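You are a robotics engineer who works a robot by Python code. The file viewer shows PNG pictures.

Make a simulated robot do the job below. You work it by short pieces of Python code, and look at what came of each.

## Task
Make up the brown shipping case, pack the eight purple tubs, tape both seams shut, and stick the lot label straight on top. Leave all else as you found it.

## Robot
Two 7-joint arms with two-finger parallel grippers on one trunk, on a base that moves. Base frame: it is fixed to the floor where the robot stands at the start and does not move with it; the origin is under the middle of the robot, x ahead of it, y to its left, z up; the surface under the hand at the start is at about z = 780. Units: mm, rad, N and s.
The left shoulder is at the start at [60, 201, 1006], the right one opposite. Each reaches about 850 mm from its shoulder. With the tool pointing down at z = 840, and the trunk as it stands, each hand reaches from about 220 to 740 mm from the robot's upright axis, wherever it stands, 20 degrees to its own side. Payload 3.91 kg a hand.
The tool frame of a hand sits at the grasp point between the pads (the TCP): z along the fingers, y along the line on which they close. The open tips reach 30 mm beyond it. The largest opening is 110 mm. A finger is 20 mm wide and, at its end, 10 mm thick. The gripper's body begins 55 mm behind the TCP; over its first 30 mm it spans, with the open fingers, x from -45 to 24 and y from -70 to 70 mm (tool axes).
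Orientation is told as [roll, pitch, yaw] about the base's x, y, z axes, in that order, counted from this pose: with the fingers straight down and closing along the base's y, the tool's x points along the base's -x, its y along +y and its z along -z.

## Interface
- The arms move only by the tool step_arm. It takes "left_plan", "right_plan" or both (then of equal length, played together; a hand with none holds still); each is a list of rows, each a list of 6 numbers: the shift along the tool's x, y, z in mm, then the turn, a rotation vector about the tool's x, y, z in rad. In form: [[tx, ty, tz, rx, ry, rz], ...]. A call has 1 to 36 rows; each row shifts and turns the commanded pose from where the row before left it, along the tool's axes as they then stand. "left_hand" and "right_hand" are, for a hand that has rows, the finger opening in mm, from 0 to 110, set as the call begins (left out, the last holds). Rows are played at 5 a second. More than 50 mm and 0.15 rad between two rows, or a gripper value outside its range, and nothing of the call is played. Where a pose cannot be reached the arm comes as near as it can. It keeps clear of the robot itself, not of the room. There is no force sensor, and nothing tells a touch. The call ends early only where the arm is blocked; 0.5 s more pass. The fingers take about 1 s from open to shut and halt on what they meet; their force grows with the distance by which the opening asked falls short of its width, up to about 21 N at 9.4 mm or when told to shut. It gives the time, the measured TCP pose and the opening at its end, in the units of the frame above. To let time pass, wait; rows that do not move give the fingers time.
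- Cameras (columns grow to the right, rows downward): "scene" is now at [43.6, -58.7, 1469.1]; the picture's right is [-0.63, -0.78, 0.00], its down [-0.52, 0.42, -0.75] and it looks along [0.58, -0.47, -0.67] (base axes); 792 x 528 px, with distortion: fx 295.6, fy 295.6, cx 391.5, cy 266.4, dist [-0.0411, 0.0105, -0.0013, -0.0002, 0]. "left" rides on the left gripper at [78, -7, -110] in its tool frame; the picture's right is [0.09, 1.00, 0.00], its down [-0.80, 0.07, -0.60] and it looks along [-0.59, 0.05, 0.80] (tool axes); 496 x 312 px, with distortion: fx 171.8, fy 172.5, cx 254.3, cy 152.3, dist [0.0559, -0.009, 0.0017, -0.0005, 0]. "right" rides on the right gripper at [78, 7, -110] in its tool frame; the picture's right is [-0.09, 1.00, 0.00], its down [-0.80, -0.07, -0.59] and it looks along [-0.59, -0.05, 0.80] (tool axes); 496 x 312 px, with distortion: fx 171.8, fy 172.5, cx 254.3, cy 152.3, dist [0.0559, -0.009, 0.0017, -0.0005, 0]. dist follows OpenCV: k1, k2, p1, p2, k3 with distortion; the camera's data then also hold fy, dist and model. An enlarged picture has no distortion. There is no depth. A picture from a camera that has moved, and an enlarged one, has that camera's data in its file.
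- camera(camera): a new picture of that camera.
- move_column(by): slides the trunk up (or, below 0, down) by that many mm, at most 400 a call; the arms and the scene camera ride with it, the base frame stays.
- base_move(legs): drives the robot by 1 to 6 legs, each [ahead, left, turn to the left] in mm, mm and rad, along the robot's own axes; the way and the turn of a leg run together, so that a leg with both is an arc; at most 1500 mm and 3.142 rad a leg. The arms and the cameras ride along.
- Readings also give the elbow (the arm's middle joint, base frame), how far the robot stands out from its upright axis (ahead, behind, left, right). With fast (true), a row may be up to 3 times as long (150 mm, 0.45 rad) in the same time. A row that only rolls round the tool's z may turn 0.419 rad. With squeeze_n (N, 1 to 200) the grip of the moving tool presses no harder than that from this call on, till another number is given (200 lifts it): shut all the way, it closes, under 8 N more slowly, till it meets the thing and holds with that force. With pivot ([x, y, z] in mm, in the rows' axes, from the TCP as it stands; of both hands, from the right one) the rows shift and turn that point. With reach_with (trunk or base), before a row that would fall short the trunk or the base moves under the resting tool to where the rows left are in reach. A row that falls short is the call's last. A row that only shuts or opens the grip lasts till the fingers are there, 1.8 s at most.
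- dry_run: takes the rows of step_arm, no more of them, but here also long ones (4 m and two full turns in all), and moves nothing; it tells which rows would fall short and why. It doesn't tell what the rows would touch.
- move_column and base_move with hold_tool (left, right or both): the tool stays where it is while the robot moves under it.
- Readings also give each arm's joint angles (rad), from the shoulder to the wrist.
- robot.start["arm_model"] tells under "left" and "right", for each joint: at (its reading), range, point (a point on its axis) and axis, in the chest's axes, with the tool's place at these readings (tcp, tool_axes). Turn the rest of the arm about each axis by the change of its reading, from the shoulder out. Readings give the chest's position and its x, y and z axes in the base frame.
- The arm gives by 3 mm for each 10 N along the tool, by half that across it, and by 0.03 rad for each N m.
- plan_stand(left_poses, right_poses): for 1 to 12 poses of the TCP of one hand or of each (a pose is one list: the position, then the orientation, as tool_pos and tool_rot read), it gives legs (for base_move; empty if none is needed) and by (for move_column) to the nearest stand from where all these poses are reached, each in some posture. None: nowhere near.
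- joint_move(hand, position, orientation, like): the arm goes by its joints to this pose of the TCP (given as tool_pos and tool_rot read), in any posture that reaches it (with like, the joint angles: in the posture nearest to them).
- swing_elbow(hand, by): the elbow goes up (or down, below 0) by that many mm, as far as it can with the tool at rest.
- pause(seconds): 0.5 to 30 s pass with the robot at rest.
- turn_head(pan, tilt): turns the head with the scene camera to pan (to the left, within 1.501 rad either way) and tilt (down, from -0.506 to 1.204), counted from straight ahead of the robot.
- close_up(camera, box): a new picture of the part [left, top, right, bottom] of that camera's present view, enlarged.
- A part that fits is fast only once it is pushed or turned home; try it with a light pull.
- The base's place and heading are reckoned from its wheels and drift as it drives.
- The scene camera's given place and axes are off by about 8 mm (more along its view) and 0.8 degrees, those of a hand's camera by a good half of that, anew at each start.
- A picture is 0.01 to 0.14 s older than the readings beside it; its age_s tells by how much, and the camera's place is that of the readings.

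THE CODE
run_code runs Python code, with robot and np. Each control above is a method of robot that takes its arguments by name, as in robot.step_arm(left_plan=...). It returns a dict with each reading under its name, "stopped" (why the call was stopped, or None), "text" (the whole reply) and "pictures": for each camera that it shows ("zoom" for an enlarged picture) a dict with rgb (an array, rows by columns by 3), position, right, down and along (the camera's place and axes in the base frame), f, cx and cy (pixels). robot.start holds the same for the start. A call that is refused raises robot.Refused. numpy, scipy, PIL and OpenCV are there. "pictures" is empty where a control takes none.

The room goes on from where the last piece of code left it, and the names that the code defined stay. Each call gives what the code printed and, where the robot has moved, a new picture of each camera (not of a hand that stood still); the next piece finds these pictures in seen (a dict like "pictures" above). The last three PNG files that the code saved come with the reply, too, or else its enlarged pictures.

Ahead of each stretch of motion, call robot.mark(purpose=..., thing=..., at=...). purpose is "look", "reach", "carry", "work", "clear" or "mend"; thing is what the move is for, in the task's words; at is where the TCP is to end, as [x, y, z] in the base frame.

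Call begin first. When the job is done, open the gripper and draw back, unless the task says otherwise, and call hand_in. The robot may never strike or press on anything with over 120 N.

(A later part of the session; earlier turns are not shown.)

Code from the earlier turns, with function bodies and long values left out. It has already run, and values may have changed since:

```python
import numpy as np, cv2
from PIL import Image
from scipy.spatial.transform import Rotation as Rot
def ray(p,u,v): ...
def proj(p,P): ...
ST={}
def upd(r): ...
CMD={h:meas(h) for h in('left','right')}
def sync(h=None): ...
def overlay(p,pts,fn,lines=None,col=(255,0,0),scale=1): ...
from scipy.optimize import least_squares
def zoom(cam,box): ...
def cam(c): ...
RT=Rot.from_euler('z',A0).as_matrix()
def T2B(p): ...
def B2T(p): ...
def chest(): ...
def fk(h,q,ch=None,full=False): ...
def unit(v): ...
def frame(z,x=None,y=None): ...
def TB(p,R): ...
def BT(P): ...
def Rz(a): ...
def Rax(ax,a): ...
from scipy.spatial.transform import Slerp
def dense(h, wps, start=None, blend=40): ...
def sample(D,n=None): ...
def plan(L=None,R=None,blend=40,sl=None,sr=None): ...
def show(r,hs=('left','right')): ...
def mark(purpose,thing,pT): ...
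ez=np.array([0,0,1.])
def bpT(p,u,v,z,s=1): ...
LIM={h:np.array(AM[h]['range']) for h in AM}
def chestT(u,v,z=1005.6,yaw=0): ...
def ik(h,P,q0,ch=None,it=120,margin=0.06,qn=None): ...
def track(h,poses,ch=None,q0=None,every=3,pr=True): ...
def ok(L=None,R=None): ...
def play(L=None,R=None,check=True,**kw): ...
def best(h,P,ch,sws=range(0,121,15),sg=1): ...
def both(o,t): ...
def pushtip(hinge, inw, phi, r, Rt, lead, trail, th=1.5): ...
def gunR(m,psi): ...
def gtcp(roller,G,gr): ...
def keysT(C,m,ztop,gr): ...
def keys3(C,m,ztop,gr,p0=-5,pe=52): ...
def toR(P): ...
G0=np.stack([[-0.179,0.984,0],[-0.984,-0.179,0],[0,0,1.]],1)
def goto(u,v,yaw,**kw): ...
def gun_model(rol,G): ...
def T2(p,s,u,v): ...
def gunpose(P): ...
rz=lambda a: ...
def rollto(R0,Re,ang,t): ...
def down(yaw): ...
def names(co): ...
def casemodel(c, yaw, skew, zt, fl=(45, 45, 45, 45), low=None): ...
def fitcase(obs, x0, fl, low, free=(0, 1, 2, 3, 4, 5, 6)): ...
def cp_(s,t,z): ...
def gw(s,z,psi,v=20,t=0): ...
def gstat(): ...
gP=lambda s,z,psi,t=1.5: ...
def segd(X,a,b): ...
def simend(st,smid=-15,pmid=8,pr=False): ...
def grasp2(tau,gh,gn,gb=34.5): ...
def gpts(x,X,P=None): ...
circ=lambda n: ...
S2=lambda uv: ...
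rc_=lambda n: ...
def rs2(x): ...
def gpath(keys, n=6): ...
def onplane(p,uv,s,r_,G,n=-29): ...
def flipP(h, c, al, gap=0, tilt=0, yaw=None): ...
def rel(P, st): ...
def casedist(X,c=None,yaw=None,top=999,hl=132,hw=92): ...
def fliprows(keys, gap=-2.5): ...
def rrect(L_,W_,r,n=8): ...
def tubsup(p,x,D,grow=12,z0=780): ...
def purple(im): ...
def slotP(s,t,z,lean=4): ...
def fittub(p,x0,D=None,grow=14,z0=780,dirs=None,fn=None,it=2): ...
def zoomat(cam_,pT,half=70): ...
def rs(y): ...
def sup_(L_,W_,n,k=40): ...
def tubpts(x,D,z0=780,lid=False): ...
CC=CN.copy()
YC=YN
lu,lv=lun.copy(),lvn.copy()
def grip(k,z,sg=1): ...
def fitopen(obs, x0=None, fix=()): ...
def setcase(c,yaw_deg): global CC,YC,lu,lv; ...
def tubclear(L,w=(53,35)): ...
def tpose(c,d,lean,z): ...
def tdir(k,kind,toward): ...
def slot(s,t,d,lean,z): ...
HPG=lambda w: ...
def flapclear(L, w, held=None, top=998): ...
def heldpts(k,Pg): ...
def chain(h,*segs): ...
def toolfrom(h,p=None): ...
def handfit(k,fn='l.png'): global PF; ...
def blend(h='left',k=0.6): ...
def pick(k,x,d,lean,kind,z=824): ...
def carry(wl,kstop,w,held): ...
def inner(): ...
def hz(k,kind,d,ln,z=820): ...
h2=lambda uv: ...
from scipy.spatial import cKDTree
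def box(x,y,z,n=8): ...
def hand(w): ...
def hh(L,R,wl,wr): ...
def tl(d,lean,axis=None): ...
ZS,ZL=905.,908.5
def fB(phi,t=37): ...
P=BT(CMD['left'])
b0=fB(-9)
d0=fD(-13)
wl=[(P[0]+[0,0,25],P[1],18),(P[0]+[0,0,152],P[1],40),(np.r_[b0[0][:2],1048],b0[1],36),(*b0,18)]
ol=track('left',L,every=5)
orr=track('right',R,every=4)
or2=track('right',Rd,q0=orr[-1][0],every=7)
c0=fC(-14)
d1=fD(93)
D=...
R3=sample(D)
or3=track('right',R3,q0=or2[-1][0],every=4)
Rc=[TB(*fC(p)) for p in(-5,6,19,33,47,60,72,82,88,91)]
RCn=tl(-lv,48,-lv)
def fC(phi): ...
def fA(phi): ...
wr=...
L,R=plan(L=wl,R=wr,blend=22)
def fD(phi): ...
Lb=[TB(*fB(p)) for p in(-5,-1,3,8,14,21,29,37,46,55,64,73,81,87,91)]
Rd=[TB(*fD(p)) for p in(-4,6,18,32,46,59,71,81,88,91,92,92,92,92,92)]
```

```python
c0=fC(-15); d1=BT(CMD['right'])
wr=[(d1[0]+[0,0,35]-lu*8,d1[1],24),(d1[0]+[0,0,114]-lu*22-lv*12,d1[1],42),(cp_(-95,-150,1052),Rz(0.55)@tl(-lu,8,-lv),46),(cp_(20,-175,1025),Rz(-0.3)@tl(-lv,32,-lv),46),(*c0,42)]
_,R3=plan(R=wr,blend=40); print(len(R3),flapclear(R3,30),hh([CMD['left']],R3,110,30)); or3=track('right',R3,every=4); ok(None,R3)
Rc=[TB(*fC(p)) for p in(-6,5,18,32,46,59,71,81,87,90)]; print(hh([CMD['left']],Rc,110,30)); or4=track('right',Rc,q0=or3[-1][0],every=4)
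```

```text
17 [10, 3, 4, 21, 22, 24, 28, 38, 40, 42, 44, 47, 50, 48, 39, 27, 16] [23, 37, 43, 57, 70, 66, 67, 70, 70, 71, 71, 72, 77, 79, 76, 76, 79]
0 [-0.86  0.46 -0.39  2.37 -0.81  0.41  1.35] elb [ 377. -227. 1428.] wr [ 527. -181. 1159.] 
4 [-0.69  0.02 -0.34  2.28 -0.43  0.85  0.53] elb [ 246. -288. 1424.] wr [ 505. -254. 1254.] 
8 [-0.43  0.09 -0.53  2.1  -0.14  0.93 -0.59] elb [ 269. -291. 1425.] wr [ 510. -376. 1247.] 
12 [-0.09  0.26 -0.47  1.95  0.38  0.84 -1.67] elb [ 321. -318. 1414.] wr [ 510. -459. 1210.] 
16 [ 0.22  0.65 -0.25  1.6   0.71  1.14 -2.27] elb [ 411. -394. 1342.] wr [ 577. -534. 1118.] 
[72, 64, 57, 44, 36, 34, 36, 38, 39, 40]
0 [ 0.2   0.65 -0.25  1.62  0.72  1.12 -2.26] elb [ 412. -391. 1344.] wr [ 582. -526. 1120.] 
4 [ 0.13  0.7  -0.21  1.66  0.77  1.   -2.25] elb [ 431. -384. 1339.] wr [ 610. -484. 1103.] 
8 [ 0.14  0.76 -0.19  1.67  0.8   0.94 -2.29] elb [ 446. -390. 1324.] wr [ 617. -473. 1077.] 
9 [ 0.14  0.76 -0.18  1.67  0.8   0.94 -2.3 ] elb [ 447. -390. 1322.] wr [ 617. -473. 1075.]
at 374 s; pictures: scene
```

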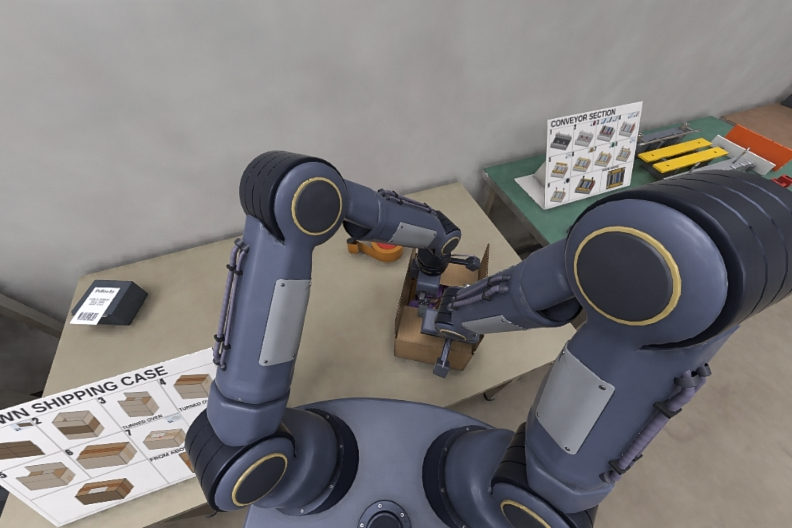

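```python
mark('work','long top flaps of the brown shipping case',BT(Rc[-1])[0]); play(None,R3+Rc); show(upd(robot.pause(seconds=0.5)) if False else ST,['left']) if False else None
Image.fromarray(cam('left')['rgb']).resize((992,624),Image.BICUBIC).save('l.png')
Image.fromarray(zoom('scene',[350,215,545,375])['rgb']).save('s.png')
```

```text
right T [ 702.8 -347.8  940.5] z [ 0.42  0.62 -0.67] x [-0.37 -0.56 -0.74] w 29.9 | err [ 0.9 -1.4  3. ] [-0.0, -0.003, -0.002] 
   q [0.124, 0.752, -0.204, 1.674, 0.817, 0.944, -2.302] elb [ 445. -386. 1326.]
t 380.0 stopped None chest [ 323.03   18.5  1103.9 ]
at 380 s; pictures: scene, right, l.png, s.png
```

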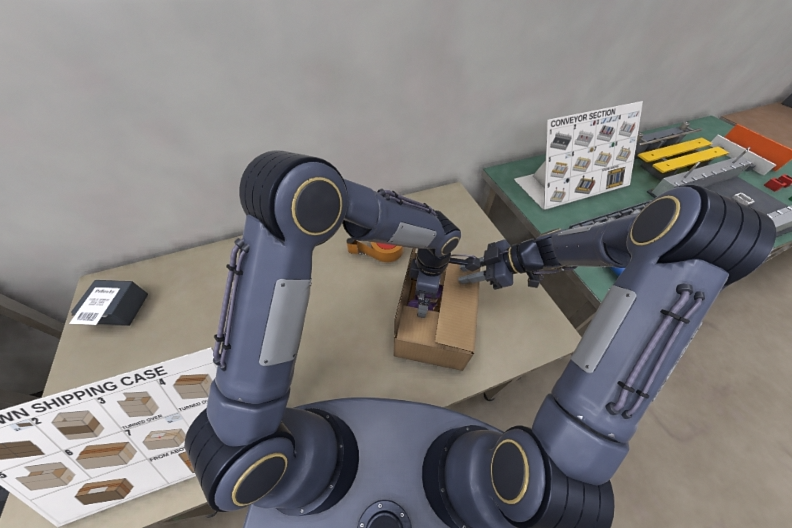

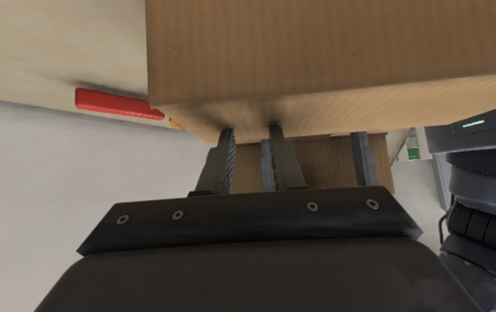

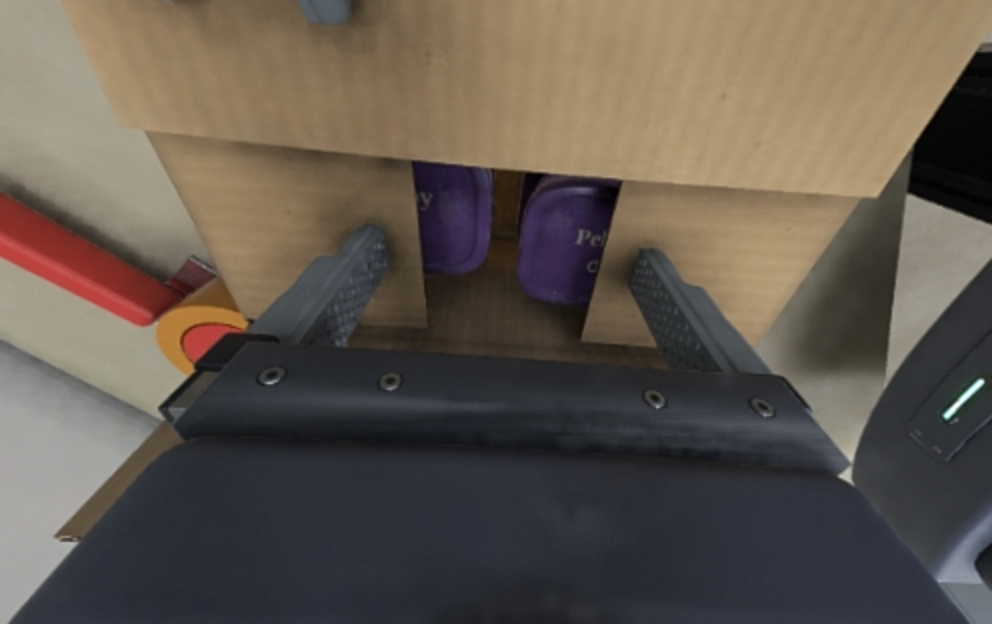

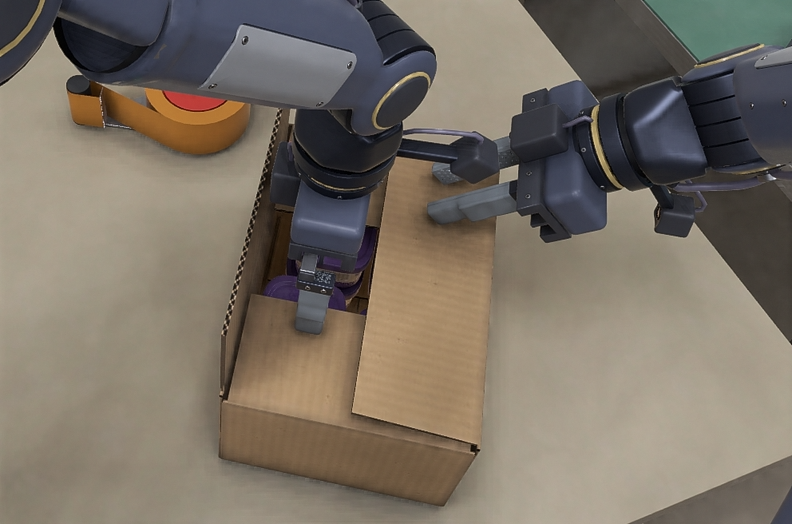

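```python
P=BT(CMD['left']); a0=fA(-14)
wl=[(P[0]+[0,0,40],P[1],25),(P[0]+[0,0,108]-lu*8,Rz(-0.25)@P[1],42),(np.r_[a0[0][:2],1046],Rz(0.15)@a0[1],46),(*a0,22)]
L,_=plan(L=wl,blend=25); La=[TB(*fA(p)) for p in(-6,4,16,29,42,55,67,77,84,88,89.5)]
print(len(L),[ (B2T(p[0])-np.r_[CC,0]).dot(lv).round() for p in L],[round(p[0][2]) for p in L]); print(hh(L+La,[CMD['right']],70,30)); o=track('left',L+La,every=5)
X=hand(110); print([int(np.hypot(np.maximum(abs(((B2T(p[0]+hand(110 if i<3 else 60)@p[1].T)-np.r_[CC,0])@lv)-90)-1.5,0),np.maximum((p[0]+hand(110 if i<3 else 60)@p[1].T)[:,2]-1000,0)).min()) for i,p in enumerate(L)])
```

```text
14 [np.float64(37.0), np.float64(37.0), np.float64(37.0), np.float64(39.0), np.float64(44.0), np.float64(49.0), np.float64(54.0), np.float64(58.0), np.float64(63.0), np.float64(68.0), np.float64(72.0), np.float64(76.0), np.float64(76.0), np.float64(76.0)] [960, 990, 1025, 1043, 1044, 1044, 1044, 1045, 1045, 1045, 1046, 1037, 1018, 996]
[53, 69, 88, 96, 97, 98, 101, 106, 112, 117, 122, 120, 111, 102, 98, 92, 84, 76, 68, 60, 49, 42, 39, 38, 37]
0 [-0.58  0.9   0.02  1.55 -0.38  0.93  2.3 ] elb [ 634.   19. 1351.] wr [ 698. -223. 1165.] 
5 [-0.51  0.73  0.19  1.54 -0.44  1.14  1.74] elb [ 633.   73. 1378.] wr [ 692. -205. 1249.] 
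10 [-0.37  0.68  0.35  1.63 -0.54  1.15  1.09] elb [ 650.  104. 1377.] wr [ 694. -178. 1251.] 
15 [-0.35  0.78  0.37  1.67 -0.63  1.05  0.92] elb [ 667.   81. 1358.] wr [ 684. -189. 1203.] 
20 [-0.45  0.93  0.35  1.59 -0.66  1.01  1.02] elb [ 665.   31. 1335.] wr [ 655. -233. 1168.] 
24 [-0.46  0.98  0.33  1.59 -0.68  0.96  1.04] elb [ 667.   18. 1324.] wr [ 652. -237. 1146.] 
[21, 37, 29, 30, 22, 16, 14, 14, 15, 15, 17, 14, 13, 14]
at 380 s; pictures: none, as the robot has not moved
```

```python
mark('work','long top flaps of the brown shipping case',BT(La[-1])[0]); play(L+La,lw=60)
Image.fromarray(cam('left')['rgb']).resize((992,624),Image.BICUBIC).save('l.png')
pc=zoom('scene',[350,235,545,385]); Image.fromarray(pc['rgb']).resize((1584,int(1584*pc['rgb'].shape[0]/pc['rgb'].shape[1])),Image.BICUBIC).save('s.png'); print(pc['rgb'].shape)
```

```text
left T [ 652.6 -235.8  941. ] z [ 0.01  0.01 -1.  ] x [-0.83  0.55 -0.  ] w 60.5 | err [0.4 1.2 0.5] [0.009, -0.01, 0.001] 
   q [-0.461, 0.974, 0.339, 1.6, -0.695, 0.976, 1.061] elb [ 669.   23. 1328.]
t 385.3 stopped None chest [ 324.91   19.22 1103.5 ]
(524, 792, 3)
at 385 s; pictures: scene, left, l.png, s.png
```

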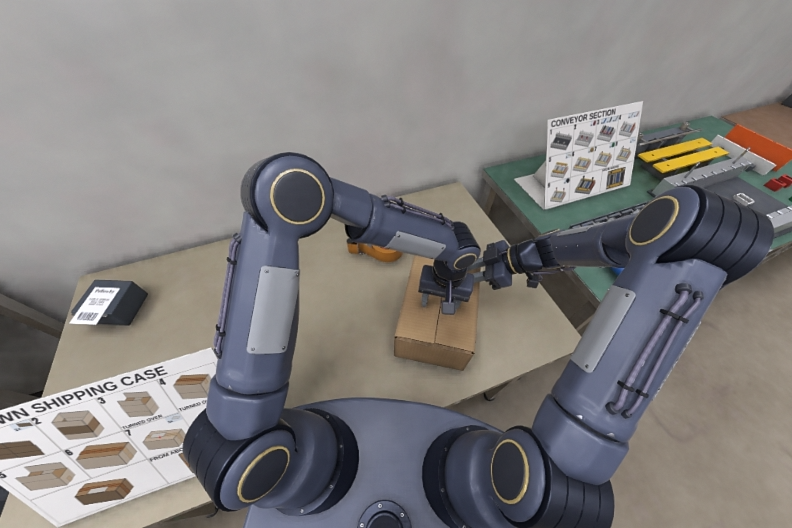

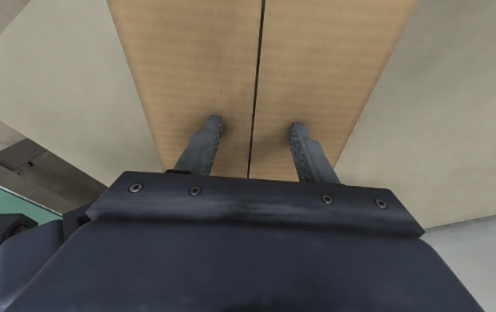

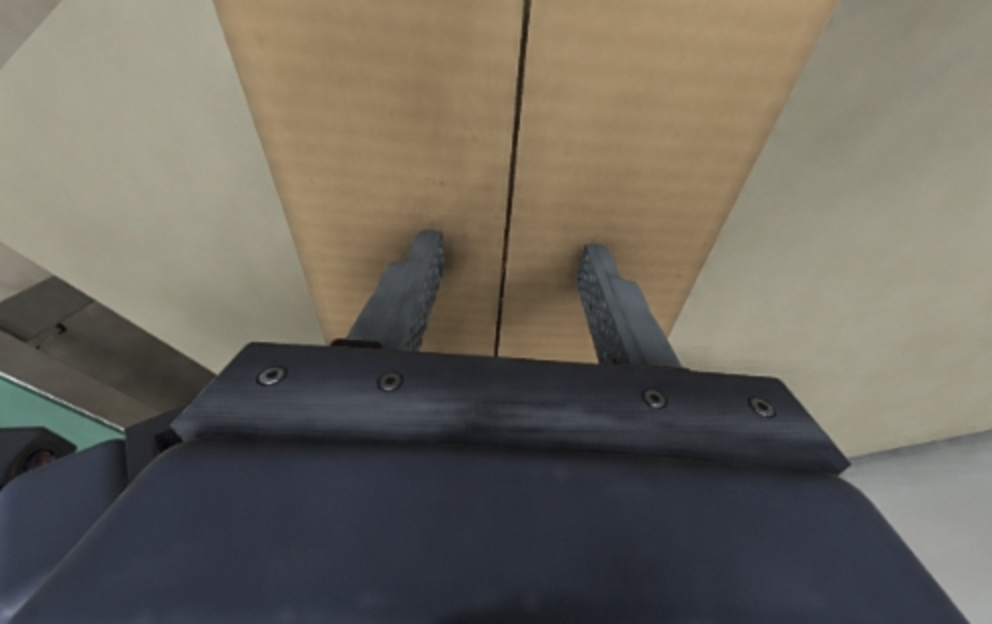

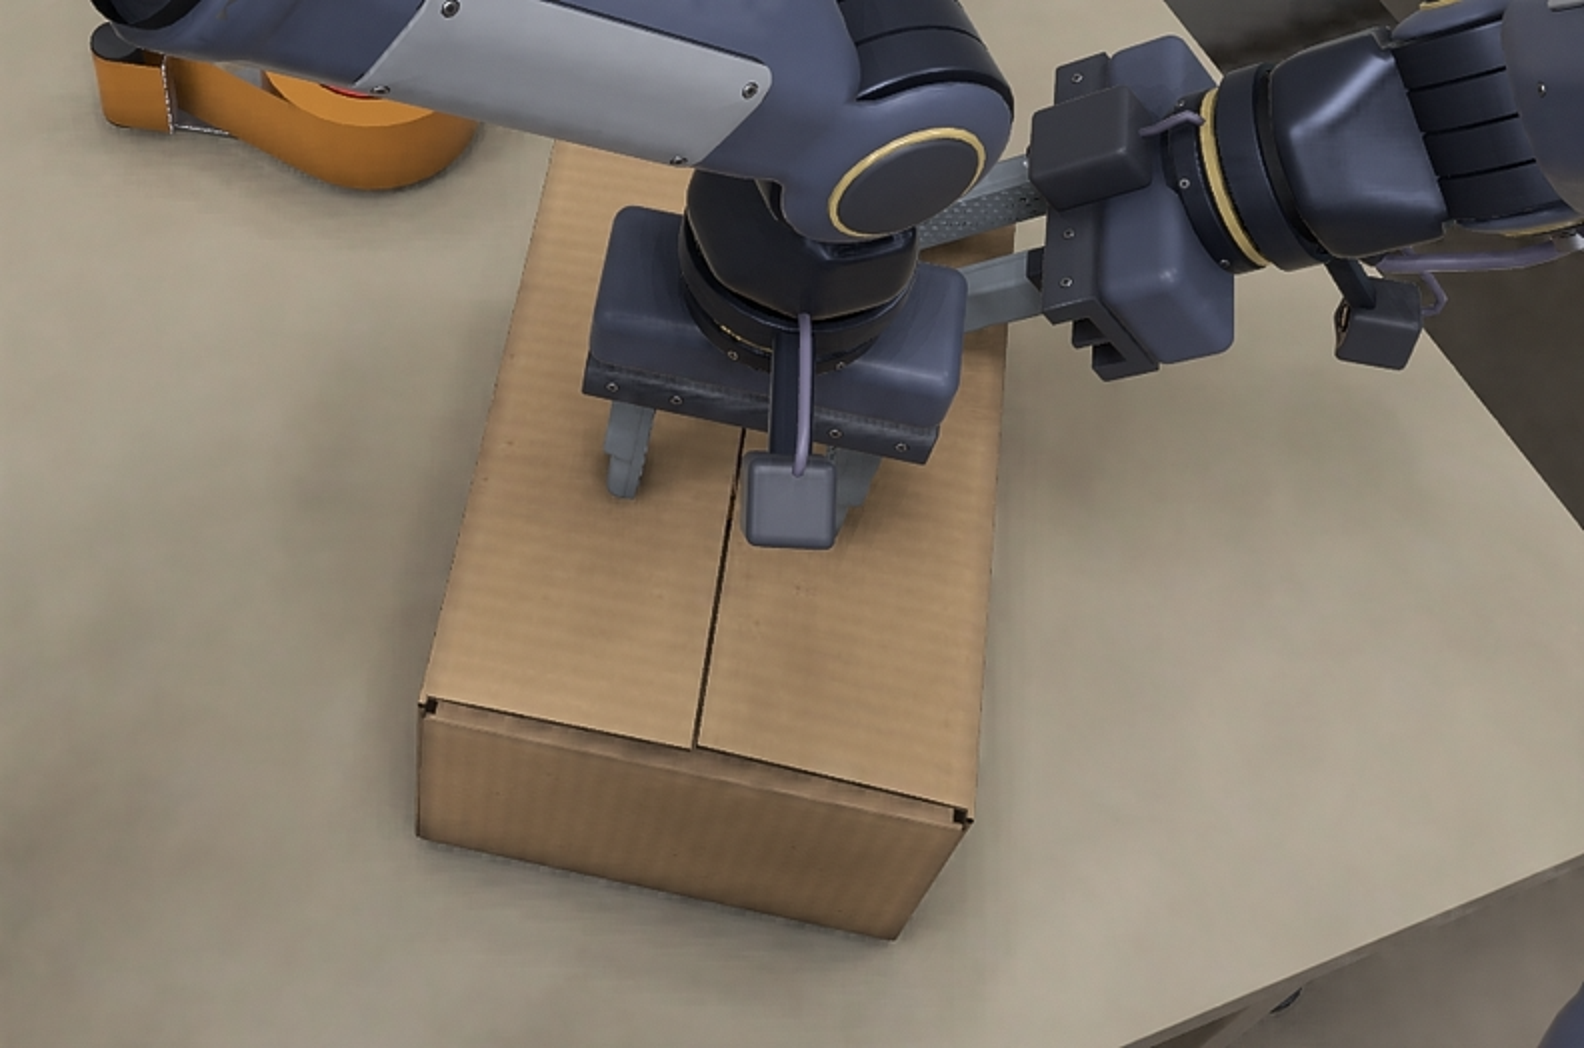

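```python
ROL=np.array([1007,-108,809.3]); ZT=910.5
def lerp(a,b,n):
    sl=Slerp([0,1],Rot.from_matrix([a[1],b[1]])); return [(a[0]*(1-t)+b[0]*t,sl(t).as_matrix()) for t in np.linspace(0,1,n+1)[1:]]
def simF(st,tau,cz=1104,pr=False,psi=-72):
    gr=grasp2(tau,194,7); g=lambda s,z,ps:gtcp(cp_(s,0,z),gunR(-lu,ps),gr)
    pg=gtcp(ROL,G0,gr); pre=(pg[0]-pg[1][:,2]*70+[-30,-20,110],pg[1]); ch=chestT(st[0],st[1],cz,st[2])
    cur=BT(CMD['right']); r0=rel(pre,st); q=np.array(ST['right_joint angles'])
    for P in lerp(cur,r0,8): q,ep,er,pts=ik('right',TB(*P),q)
    ks=[pre,pg,(pg[0]+[0,0,90],pg[1]),g(190,890,psi),g(144,865,psi),g(144,905,psi),g(136,920,-45),g(120,922,-12),g(60,922,0)]
    worst=[9,0,9]
    for i,(a,b) in enumerate(zip(ks,ks[1:])):
        for P in lerp(a,b,5):
            q,ep,er,pts=ik('right',TB(*P),q,ch)
            if ep>1 or er>.01: return ('fail',i)
            worst=[min(worst[0],(q-LIM['right'][:,0]).min(),(LIM['right'][:,1]-q).min()),max(worst[1],abs(q[5])),min(worst[2],q[3])]
        if pr: print(i,q,B2T(pts[3]).round(),B2T(pts[5]).round())
    return np.round(worst,2).tolist()
for tau in(42,35):
    for st in((292,-230,0.35),(292,-260,0.35),(292,-260,0.2),(280,-300,0.35),(280,-300,0.15),(292,-200,0.2),(292,-230,0.0),(292,-260,0.0)):
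        print(tau,st,simF(st,tau),simF(st,tau,1060))
```

```text
42 (292, -230, 0.35) ('fail', 2) ('fail', 2)
42 (292, -260, 0.35) ('fail', 2) ('fail', 2)
42 (292, -260, 0.2) ('fail', 0) ('fail', 2)
42 (280, -300, 0.35) ('fail', 2) ('fail', 2)
42 (280, -300, 0.15) ('fail', 0) ('fail', 0)
42 (292, -200, 0.2) ('fail', 0) ('fail', 0)
42 (292, -230, 0.0) ('fail', 0) ('fail', 0)
42 (292, -260, 0.0) ('fail', 0) ('fail', 0)
35 (292, -230, 0.35) ('fail', 2) ('fail', 2)
35 (292, -260, 0.35) ('fail', 2) ('fail', 2)
35 (292, -260, 0.2) ('fail', 0) ('fail', 2)
35 (280, -300, 0.35) ('fail', 2) ('fail', 2)
35 (280, -300, 0.15) ('fail', 0) ('fail', 0)
35 (292, -200, 0.2) ('fail', 0) ('fail', 2)
35 (292, -230, 0.0) ('fail', 0) ('fail', 0)
35 (292, -260, 0.0) ('fail', 0) ('fail', 0)
at 385 s; pictures: none, as the robot has not moved
```

```python
st=(292,-230,0.35); ch=chestT(st[0],st[1],1104,st[2])
for tau in(42,35,25):
    gr=grasp2(tau,194,7); g=lambda s,z,ps:gtcp(cp_(s,0,z),gunR(-lu,ps),gr)
    for nm,P in(('pick',gtcp(ROL,G0,gr)),('app',g(190,890,-72)),('app2',g(155,880,-72)),('low',g(144,865,-72)),('hi',g(144,905,-72)),('edge',g(136,920,-45))):
        w=P[0]-P[1][:,2]*193; b=best('right',TB(*P),ch,sws=range(-20,121,10))
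        print(tau,nm,w.round(),round(np.linalg.norm(w-B2T(ch[0]+ch[1]@[58.5,-202.4,0]))),b[:3])
```

```text
42 pick [1031. -432.  960.] 632 (np.float64(0.27745114445139674), -20, array([ 0.33,  1.46, -0.67,  0.46,  1.07,  1.45, -2.11]))
42 app [1017. -660.  957.] 671 (-1, None, None)
42 app2 [ 988. -641.  947.] 639 (np.float64(0.10091257587533953), 70, array([ 0.89,  1.51,  0.98,  0.23, -0.02,  1.91,  2.52]))
42 low [ 978. -635.  932.] 633 (np.float64(0.18626590614009864), 70, array([ 0.95,  1.49,  0.98,  0.37, -0.02,  1.82,  2.5 ]))
42 hi [ 978. -635.  972.] 623 (np.float64(0.23524711318717362), 70, array([0.99, 1.4 , 0.99, 0.5 , 0.  , 1.77, 2.56]))
42 edge [ 918. -594. 1124.] 538 (np.float64(0.6877786524213203), 50, array([1.1 , 0.86, 0.8 , 1.16, 0.18, 1.32, 2.25]))
35 pick [1028. -414.  974.] 625 (np.float64(0.3331682116175852), 20, array([ 0.43,  1.36,  0.03,  0.56,  0.26,  1.25, -1.93]))
35 app [ 994. -663.  951.] 653 (-1, None, None)
35 app2 [ 965. -643.  941.] 622 (np.float64(0.31918415304962033), 60, array([1.01, 1.4 , 0.82, 0.53, 0.21, 1.67, 2.47]))
35 low [ 956. -637.  926.] 615 (np.float64(0.36158855344543994), 50, array([1.  , 1.37, 0.64, 0.6 , 0.36, 1.63, 2.38]))
35 hi [ 956. -637.  966.] 605 (np.float64(0.4201513969112019), 70, array([1.09, 1.36, 1.01, 0.7 , 0.06, 1.58, 2.54]))
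35 edge [ 899. -599. 1111.] 522 (np.float64(0.7540140714570477), 40, array([1.07, 0.79, 0.62, 1.26, 0.45, 1.25, 2.08]))
25 pick [1022. -385.  991.] 617 (np.float64(0.38934331475951234), -20, array([ 0.18,  1.38, -0.69,  0.65,  0.83,  1.25, -2.04]))
25 app [ 962. -661.  942.] 626 (np.float64(0.29805840642333187), 80, array([ 1.07,  1.48,  1.17,  0.5 , -0.03,  1.56,  2.56]))
25 app2 [ 932. -642.  932.] 595 (np.float64(0.4773218002854193), 30, array([0.96, 1.24, 0.3 , 0.8 , 0.8 , 1.52, 2.22]))
25 low [ 923. -636.  917.] 589 (np.float64(0.5048890695718933), 40, array([1.04, 1.27, 0.48, 0.84, 0.64, 1.45, 2.23]))
25 hi [ 923. -636.  957.] 578 (np.float64(0.5536934911605165), 40, array([1.05, 1.17, 0.5 , 0.92, 0.65, 1.43, 2.26]))
25 edge [ 872. -602. 1090.] 499 (np.float64(0.8102555822850386), 30, array([1.02, 0.72, 0.41, 1.38, 0.79, 1.2 , 1.84]))
at 385 s; pictures: none, as the robot has not moved
```

```python
def twist(Rs,Re):
    qd=Rot.from_matrix(Rs.T@Re).as_quat(); return (2*np.arctan2(qd[2],qd[3]))%(2*np.pi)
def gunpts(P,gr):
    G=P[1]@gr[1].T; return B2T(gun_model(P[0]-G@gr[0],G)[0])
def rollpath(Ps,gr,psi=-72,s_=158,z_=885):
    g=lambda s,z,ps:gtcp(cp_(s,0,z),gunR(-lu,ps),gr); Pe=g(s_,z_,psi); an=twist(Ps[1],Pe[1]); rt=lambda t:rollto(Ps[1],Pe[1],an,t)
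    return [(Ps[0]+[-3,0,25],Ps[1],12),(Ps[0]+[-10,-3,95],Ps[1],28),(np.array([985,-325,985.]),rt(0.17),45),(np.array([970,-365,1040.]),rt(0.4),45),(np.array([965,-415,1050.]),rt(0.62),45),(np.array([965,-445,1010.]),rt(0.82),45),(*Pe,40)]
def simF(st,tau,cz=1104,pr=False,psi=-72):
    gr=grasp2(tau,194,7); g=lambda s,z,ps:gtcp(cp_(s,0,z),gunR(-lu,ps),gr)
    pg=gtcp(ROL,G0,gr); pre=(pg[0]-pg[1][:,2]*70+[-30,-20,110],pg[1]); ch=chestT(st[0],st[1],cz,st[2])
    cur=BT(CMD['right']); r0=rel(pre,st); q=np.array(ST['right_joint angles'])
    for P in lerp(cur,r0,8): q,ep,er,pts=ik('right',TB(*P),q)
    path=lerp(pre,pg,5)+[BT(p) for p in sample(dense('right',rollpath(pg,gr,psi),pg,30))]; n0=len(path)
    ks=[path[-1],g(144,865,psi),g(144,905,psi),g(138,919,-50),g(120,922,-15),g(60,922,0)]
    for a,b in zip(ks,ks[1:]): path+=lerp(a,b,4)
    worst=[9,0,9]
    for i,P in enumerate(path):
        q,ep,er,pts=ik('right',TB(*P),q,ch)
        if ep>1 or er>.01: return ('fail',i,n0)
        worst=[min(worst[0],(q-LIM['right'][:,0]).min(),(LIM['right'][:,1]-q).min()),max(worst[1],abs(q[5])),min(worst[2],q[3])]
        if pr and i%3==0: X=gunpts(P,gr); print(i,q,B2T(pts[3]).round(),B2T(pts[5]).round(),'gun zmin',X[:,2].min().round(),'umax',X[:,0].max().round(),'case',casedist(X,top=911).round())
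    return np.round(worst,2).tolist()
for tau in(42,37):
    for st in((292,-230,0.35),(292,-250,0.35),(292,-260,0.45),(280,-300,0.4),(292,-230,0.5)):
        print(tau,st,simF(st,tau),simF(st,tau,1060))
simF((292,-250,0.4),37,pr=True)
```

```text
42 (292, -230, 0.35) [0.06, 1.95, 0.17] [0.06, 1.95, 0.37]
42 (292, -250, 0.35) [0.06, 1.95, 0.35] [0.06, 1.95, 0.48]
42 (292, -260, 0.45) [0.06, 1.95, 0.54] [0.06, 1.95, 0.63]
42 (280, -300, 0.4) [0.12, 1.89, 0.42] [0.1, 1.91, 0.53]
42 (292, -230, 0.5) [0.06, 1.95, 0.43] [0.06, 1.95, 0.54]
37 (292, -230, 0.35) [0.07, 1.93, 0.44] [0.06, 1.95, 0.56]
37 (292, -250, 0.35) [0.11, 1.9, 0.54] [0.09, 1.92, 0.62]
37 (292, -260, 0.45) [0.09, 1.92, 0.68] [0.07, 1.94, 0.76]
37 (280, -300, 0.4) [0.18, 1.83, 0.48] [0.16, 1.85, 0.57]
37 (292, -230, 0.5) [0.06, 1.95, 0.59] [0.06, 1.95, 0.68]
0 [ 0.33  1.   -0.37  0.86  0.63  1.39 -2.06] [ 730. -444. 1244.] [1012. -476. 1113.] gun zmin 917.0 umax 1015.0 case 57.0
3 [ 0.36  1.24 -0.34  0.72  0.67  1.29 -2.07] [ 755. -426. 1169.] [1025. -439. 1013.] gun zmin 817.0 umax 1029.0 case 69.0
6 [ 0.35  1.27 -0.34  0.69  0.67  1.27 -2.05] [ 757. -419. 1160.] [1027. -427. 1004.] gun zmin 808.0 umax 1030.0 case 72.0
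9 [ 0.29  1.09 -0.36  0.82  0.67  1.33 -1.94] [ 741. -423. 1222.] [1019. -434. 1081.] gun zmin 887.0 umax 1022.0 case 68.0
12 [ 0.28  1.02 -0.4   0.87  0.74  1.41 -1.56] [ 731. -430. 1244.] [1013. -454. 1112.] gun zmin 918.0 umax 1080.0 case 97.0
15 [ 0.28  0.96 -0.44  0.9   0.82  1.47 -1.17] [ 722. -437. 1262.] [1005. -475. 1136.] gun zmin 928.0 umax 1123.0 case 140.0
18 [ 0.3   0.93 -0.48  0.91  0.89  1.56 -0.79] [ 718. -445. 1268.] [1000. -501. 1147.] gun zmin 915.0 umax 1141.0 case 169.0
21 [ 0.32  0.88 -0.51  0.94  0.96  1.6  -0.41] [ 711. -454. 1279.] [ 990. -525. 1159.] gun zmin 899.0 umax 1134.0 case 185.0
24 [ 0.36  0.89 -0.53  0.91  1.03  1.69 -0.02] [ 713. -464. 1272.] [ 988. -553. 1155.] gun zmin 871.0 umax 1099.0 case 186.0
27 [ 0.41  0.91 -0.55  0.89  1.1   1.76  0.37] [ 715. -476. 1264.] [ 984. -581. 1147.] gun zmin 851.0 umax 1084.0 case 180.0
30 [ 0.47  0.93 -0.56  0.87  1.16  1.81  0.75] [ 719. -486. 1252.] [ 980. -605. 1130.] gun zmin 834.0 umax 1062.0 case 146.0
33 [ 0.52  1.   -0.56  0.83  1.23  1.86  1.14] [ 727. -497. 1229.] [ 980. -625. 1098.] gun zmin 830.0 umax 1032.0 case 97.0
36 [ 0.58  1.06 -0.56  0.8   1.29  1.89  1.51] [ 733. -507. 1204.] [ 976. -641. 1062.] gun zmin 844.0 umax 1027.0 case 56.0
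39 [ 0.64  1.19 -0.54  0.7   1.34  1.91  1.85] [ 741. -517. 1160.] [ 978. -649. 1006.] gun zmin 825.0 umax 1050.0 case 26.0
42 [ 0.71  1.31 -0.51  0.59  1.4   1.91  2.2 ] [ 742. -527. 1113.] [ 974. -656.  950.] gun zmin 804.0 umax 1060.0 case 14.0
45 [ 0.7   1.32 -0.52  0.65  1.39  1.9   2.15] [ 743. -523. 1113.] [ 966. -651.  935.] gun zmin 789.0 umax 1052.0 case 4.0
48 [ 0.67  1.27 -0.53  0.72  1.38  1.9   2.13] [ 743. -520. 1131.] [ 963. -649.  950.] gun zmin 804.0 umax 1049.0 case 0.0
51 [ 0.6   1.12 -0.57  0.9   1.34  1.86  2.03] [ 738. -508. 1185.] [ 953. -642. 1003.] gun zmin 838.0 umax 1041.0 case 0.0
54 [ 0.42  0.85 -0.66  1.2   1.25  1.71  1.78] [ 705. -481. 1278.] [ 918. -619. 1097.] gun zmin 884.0 umax 1012.0 case 0.0
57 [ 0.04  0.42 -0.8   1.72  1.11  1.27  1.43] [ 594. -460. 1393.] [ 815. -551. 1193.] gun zmin 904.0 umax 919.0 case 0.0
60 [-0.31  0.03 -0.81  2.08  0.92  0.77  1.39] [ 476. -513. 1423.] [ 720. -487. 1231.] gun zmin 908.0 umax 873.0 case 0.0
at 385 s; pictures: none, as the robot has not moved
```

```python
SF=(285,-275,0.42); TAU=36; print(simF(SF,TAU)); GR=grasp2(TAU,194,7)
pg=gtcp(ROL,G0,GR); pre=(pg[0]-pg[1][:,2]*70+[-35,-25,115],pg[1]); r0=rel(pre,SF); print(pre[0],r0[0],r0[1].round(2))
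P=BT(CMD['right'])
_,R=plan(R=[(P[0]+[0,0,25]-lv*15,P[1],20),(*r0,45)],blend=20); o=track('right',R,every=3); print(hh([CMD['left']],R,60,56))
c0=B2T(chest()[0]); y0=-0.4517; ql=np.array(ST['left_joint angles']); qr=o[-1][0]
for t in np.linspace(0,1,6):
    d=SF[2]-y0; chord=np.array(SF[:2])-c0[:2]; a=d*t; 
    pos=c0[:2]+(Rz((a-d)/2)@np.r_[chord,0])[:2]*np.sin(a/2)/np.sin(d/2); ch=chestT(*pos,1104,y0+a)
    p,Rr,pts,_=fk('right',qr,ch,True); ql,ep,er,ptl=ik('left',CMD['left'],ql,ch)
    XL=CMD['left'][0]+hand(60)@CMD['left'][1].T
    cor=Rz(-(y0+a))@(cp_(-132,-92,0)-np.r_[pos,0])
    print(pos.round(),B2T(p).round(),'forearm-lefthand',round(segd(XL,pts[3],pts[5])),hh([CMD['left']],[(p,Rr)],60,56),ql,round(ep),'corner',cor[:2].round())
```

```text
[0.14, 1.87, 0.6]
[ 980.14 -370.56  987.93] [ 699.26 -574.26  987.93] [[-0.52 -0.77  0.37]
 [-0.62  0.64  0.45]
 [-0.59  0.   -0.81]]
0 [ 0.13  0.72 -0.22  1.67  0.8   0.98 -2.28] elb [ 440. -386. 1332.] wr [ 612. -481. 1090.] 
3 [ 0.18  0.75 -0.32  1.38  0.68  1.18 -2.15] elb [ 441. -398. 1321.] wr [ 614. -568. 1125.] 
6 [ 0.3   0.92 -0.39  0.89  0.61  1.42 -2.01] elb [ 458. -429. 1270.] wr [ 622. -667. 1154.] 
[45, 58, 91, 126, 162, 200, 238]
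[325.  19.] [ 699. -574.  990.] forearm-lefthand 253 [238] [-0.45  0.98  0.34  1.59 -0.69  0.97  1.06] 0 corner [ 293. -165.]
[296. -35.] [ 768. -555.  990.] forearm-lefthand 247 [242] [-0.45  1.    0.38  1.6  -0.72  0.98  0.93] 0 corner [ 272. -153.]
[278. -93.] [ 832. -523.  990.] forearm-lefthand 233 [245] [-0.45  1.01  0.42  1.61 -0.75  0.99  0.81] 0 corner [ 254. -138.]
[ 270. -154.] [ 890. -481.  990.] forearm-lefthand 220 [249] [-0.45  1.02  0.46  1.63 -0.78  1.    0.68] 0 corner [ 239. -120.]
[ 272. -215.] [ 940. -430.  990.] forearm-lefthand 212 [257] [-0.45  1.02  0.49  1.65 -0.82  1.    0.56] 0 corner [ 227. -100.]
[ 285. -275.] [ 980. -371.  990.] forearm-lefthand 208 [262] [-0.44  1.02  0.53  1.68 -0.85  1.01  0.44] 0 corner [219. -78.]
at 385 s; pictures: none, as the robot has not moved
```

```python
mark('reach','tape gun',pg[0]); play(None,R,rw=56,quiet=True)
r=goto(*SF,hold_tool='left'); print(r['text'][:300])
r=upd(robot.turn_head(pan=-0.55,tilt=0.95))
Image.fromarray(cam('left')['rgb']).resize((992,624),Image.BICUBIC).save('l.png')
```

```text
left T [ 651.9 -239.6  941.1] z [ 0. -0. -1.] x [-0.83  0.56 -0.  ] w 60.3 | err [-0.3 -2.7  0.6] [-0.0, -0.002, -0.011] 
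   q [-0.454, 1.014, 0.525, 1.686, -0.841, 1.002, 0.445] elb [ 515.  -12. 1316.]
right T [ 980.4 -370.9  989.5] z [-0.1   0.58 -0.81] x [ 0.14 -0.8  -0.59] w 56.0 | err [2.4 3.3 1.6] [-0.001, -0.003, -0.001] 
   q [0.3, 0.909, -0.367, 0.899, 0.593, 1.408, -2.004] elb [ 709. -463. 1273.]
t 394.7 stopped None chest [ 284.   -273.25 1104.4 ]
heading 0.4116930957214249
time_s: 394.7
left_tool_pos: [565.2, -403.7, 941.1]
left_tool_rot: [0.001, -0.002, -0.866]
left_width: 60.3
left_joint angles: [-0.454, 1.014, 0.525, 1.686, -0.841, 1.002, 0.445]
left_elbow: [493.6, -147.5, 1315.8]
right_tool_pos: [847.2, -617.3, 989.5]
right_tool_rot: [-0.004, -0.627, 1.476]
right_
at 396 s; pictures: scene, right, left, l.png
```

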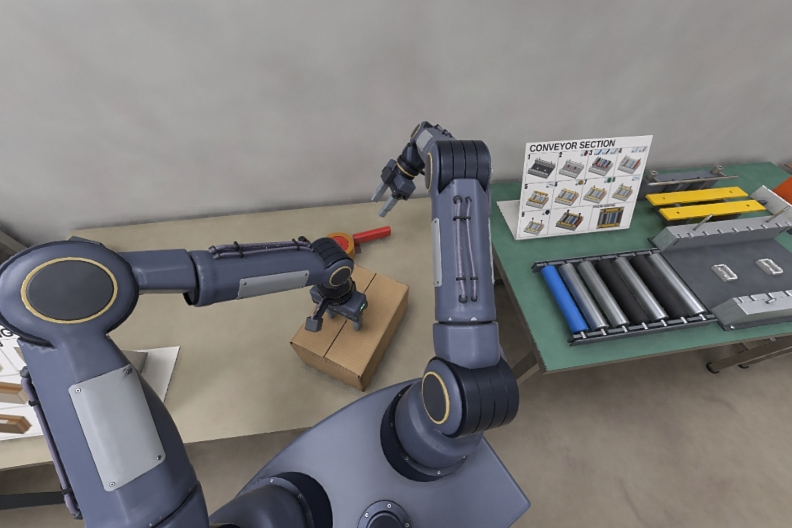

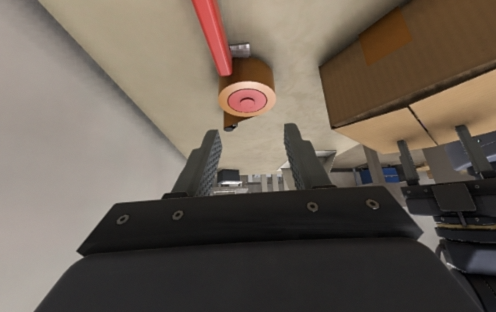

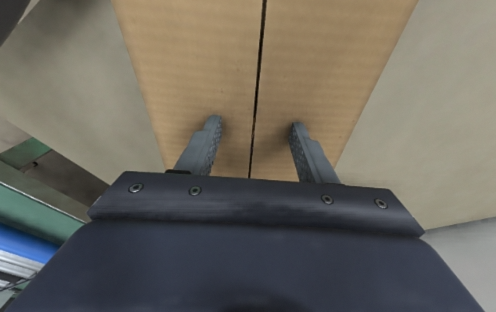

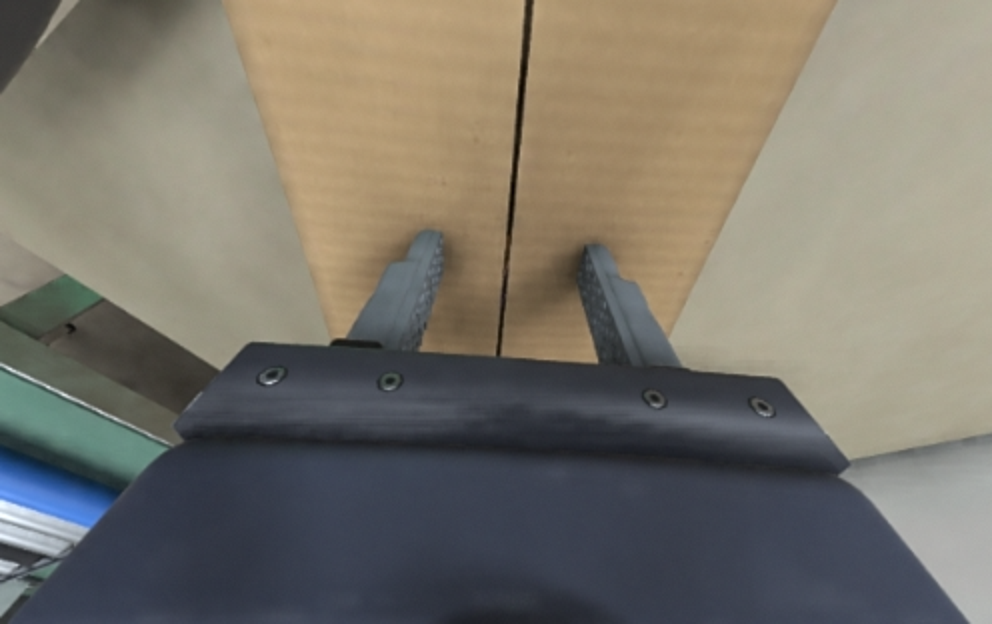

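```python
sync()
def closed(c=None,yaw=None,zt=910.5,hl=132,hw=91.5):
    c=CC if c is None else c; Q=Rz(YC if yaw is None else yaw)
    X=np.array([[s*hl,t*hw,z] for z in(zt,781) for s,t in((-1,1),(1,1),(1,-1),(-1,-1))]+[[-hl,0,zt],[hl,0,zt]],float)
    return (X@Q.T+np.r_[c,0])@RT.T,[(0,1),(1,2),(2,3),(3,0),(4,5),(5,6),(6,7),(7,4),(0,4),(1,5),(2,6),(3,7),(8,9)]
pc=zoom('scene',[265,255,475,395]); X,ln=closed(); overlay(pc,X,'s.png',ln,scale=2)
pr=zoom('right',[160,0,496,212]); g,gl=gun_model(ROL,G0); overlay(pr,np.vstack([X,g]),'r.png',ln+[(a+10,b+10) for a,b in gl],scale=3)
pz=zoom('scene',[315,210,405,270]); overlay(pz,g,'g.png',gl,scale=1)
```

```text
at 396 s; pictures: s.png, r.png, g.png
```

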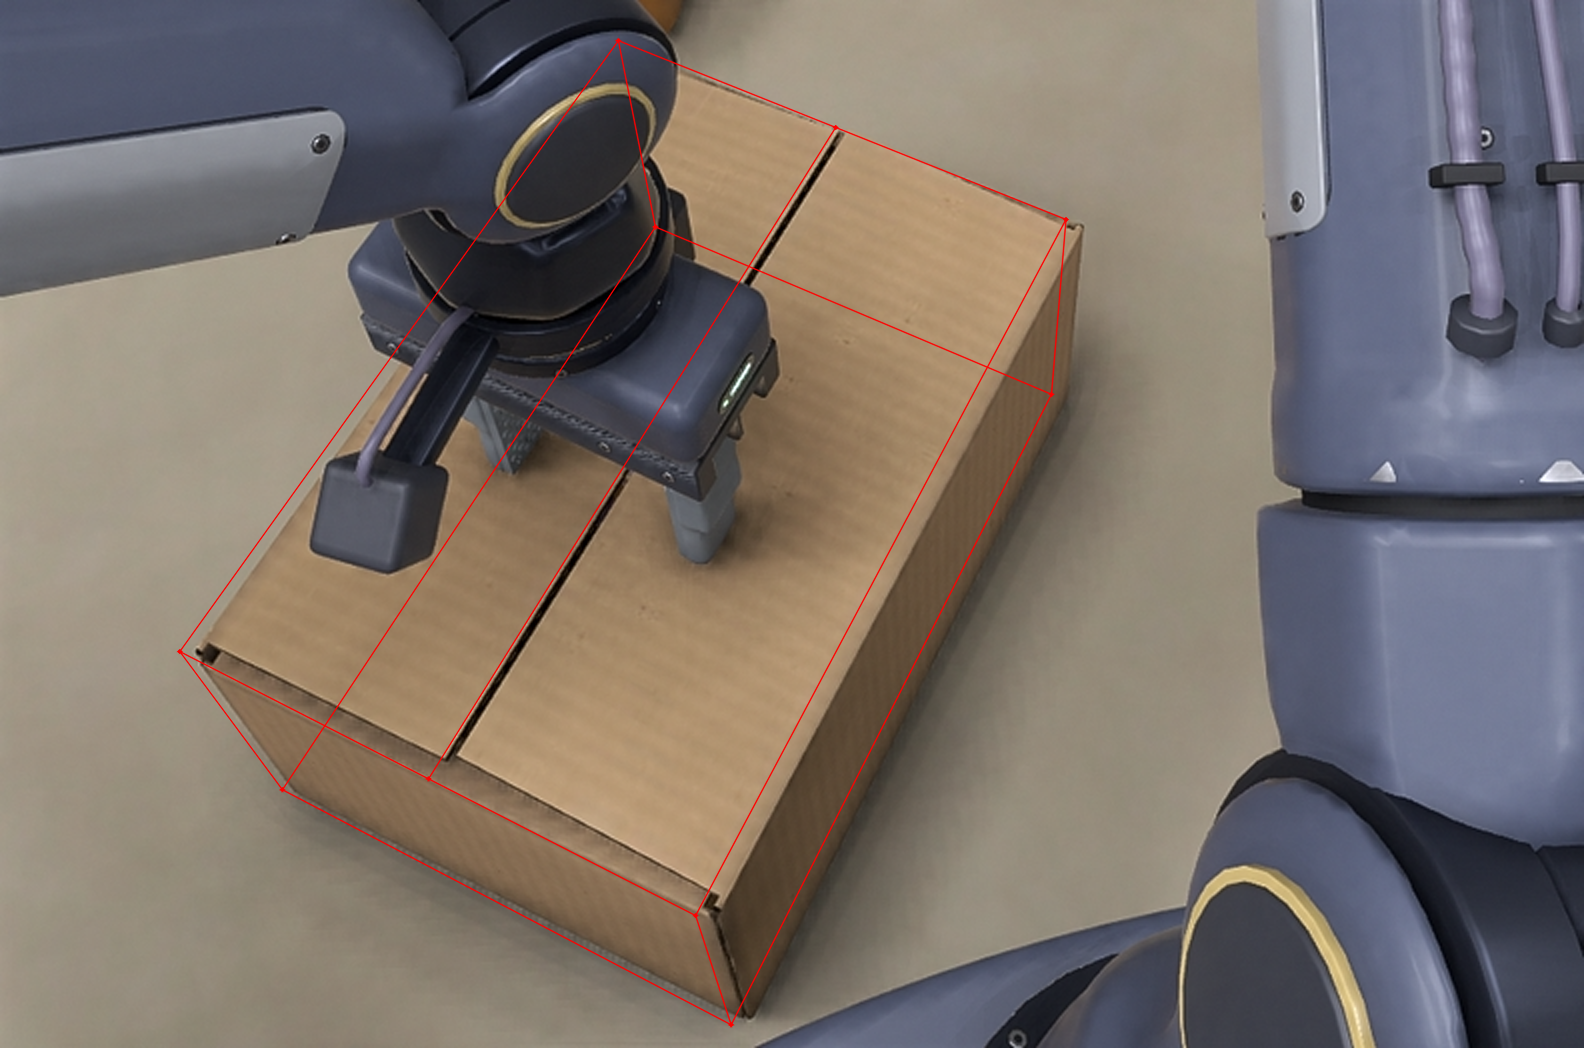

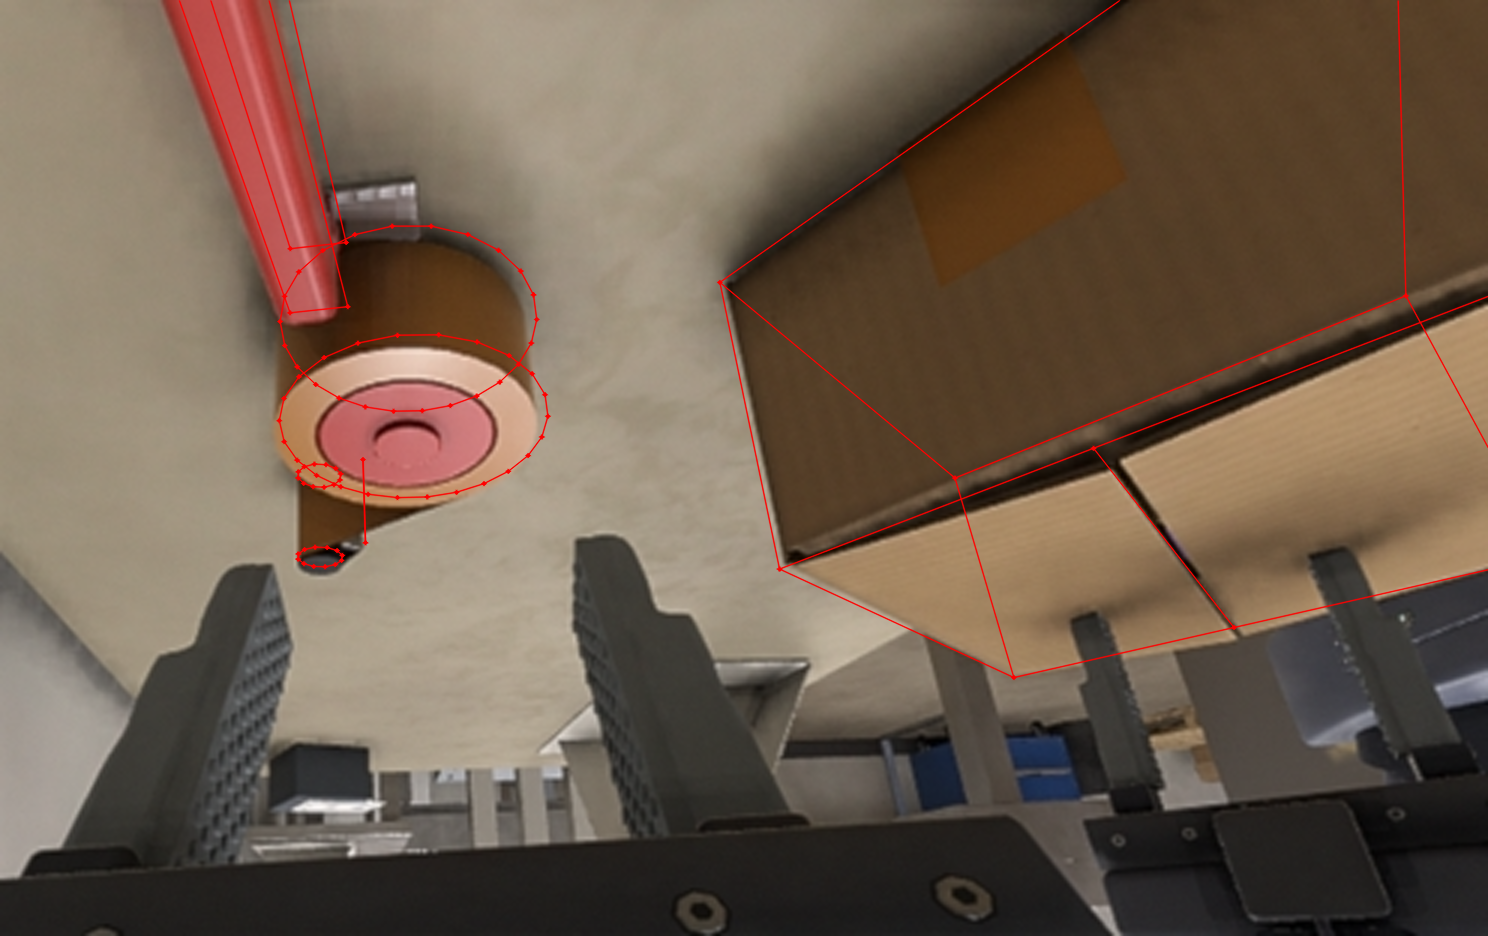

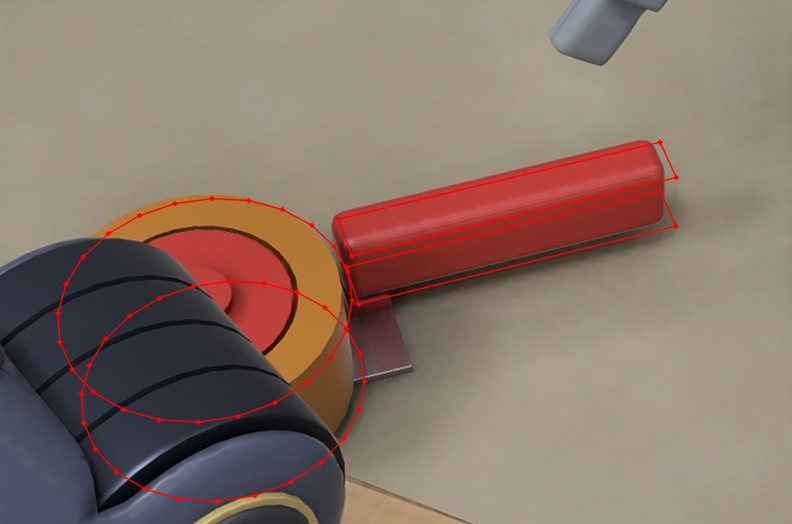

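```python
def fitclosed(obs,x0=None,fix=()):
    x0=np.array([*CC,np.degrees(YC),908.,1.5] if x0 is None else x0,float); fr=[i for i in range(5) if i not in fix]
    def pt(x,k):
        s,t,z={'bnr':(-131,-91.5,781),'bnl':(-131,91.5,781),'bfl':(131,91.5,781),'bfr':(131,-91.5,781),'tnr':(-130.5,-91.5,x[3]-1.5),'tnl':(-130.5,91.5,x[3]-1.5),'tfr':(130.5,-91.5,x[3]-1.5),'tfl':(130.5,91.5,x[3]-1.5),'sn':(-127,0,x[3]+x[4]),'sf':(127,0,x[3]+x[4])}[k]
        return T2B(Rz(np.radians(x[2]))@[s,t,z]+[x[0],x[1],0])
    def mk(y): x=x0.copy(); x[fr]=y; return x
    so=least_squares(lambda y:np.concatenate([proj(p,pt(mk(y),k))[0]-((np.array(uv)+.5)/s-.5) for p,s,k,uv in obs]),x0[fr],loss='soft_l1')
    print(so.fun.reshape(-1,2).round(1).tolist(),mk(so.x).round(1)); return mk(so.x)
os_=[(pc,2,k,uv) for k,uv in dict(bnr=(749,1017),tnr=(720,905),tnl=(198,650),tfr=(1083,227),sn=(453,758),sf=(841,133)).items()]
or_=[(pr,3,k,uv) for k,uv in dict(bfl=(728,288),tfl=(787,557),sf=(1114,466)).items()]
fitclosed(os_); xc=fitclosed(os_+or_)
def onwall(p,uv,s,sc=1):
    o,w=ray(p,(uv[0]+.5)/sc-.5,(uv[1]+.5)/sc-.5); o,w=B2T(o),B2T(w); k=(s-(o-np.r_[CC,0])@lu)/(w@lu); X=o+k*w-np.r_[CC,0]; return np.array([X@lv,X[2]]).round(1)
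setcase(xc[:2],xc[2])
for uv in[(903,168),(1070,48),(1127,178),(943,286)]: print(onwall(pr,uv,132,3))
print('hub',bpT(pr,407,437,836,3),bpT(pr,321,560,834.3,3),'model',ROL+G0@[-104.5,62.7,24])
```

```text
[[-0.3, 0.3], [-1.1, 2.3], [2.6, -0.4], [-3.1, -1.2], [0.8, 0.2], [0.4, -0.5]] [ 677.6 -258.7  -33.5  908.1    3.8]
[[-0.0, 1.1], [-0.9, 2.6], [1.8, 0.1], [-3.5, -1.9], [0.1, -0.1], [-0.3, -2.1], [-0.8, -4.3], [-0.3, 0.3], [0.7, -2.9]] [ 677.1 -258.5  -33.4  909.4    5.1]
[ 24.7 789.2]
[-22.5 787.9]
[-22.7 839.2]
[ 24.1 840. ]
hub [ 966.98 -220.11  836.  ] [1006.5  -104.01  834.3 ] model [ 964.01 -222.05  833.3 ]
at 396 s; pictures: none, as the robot has not moved
```

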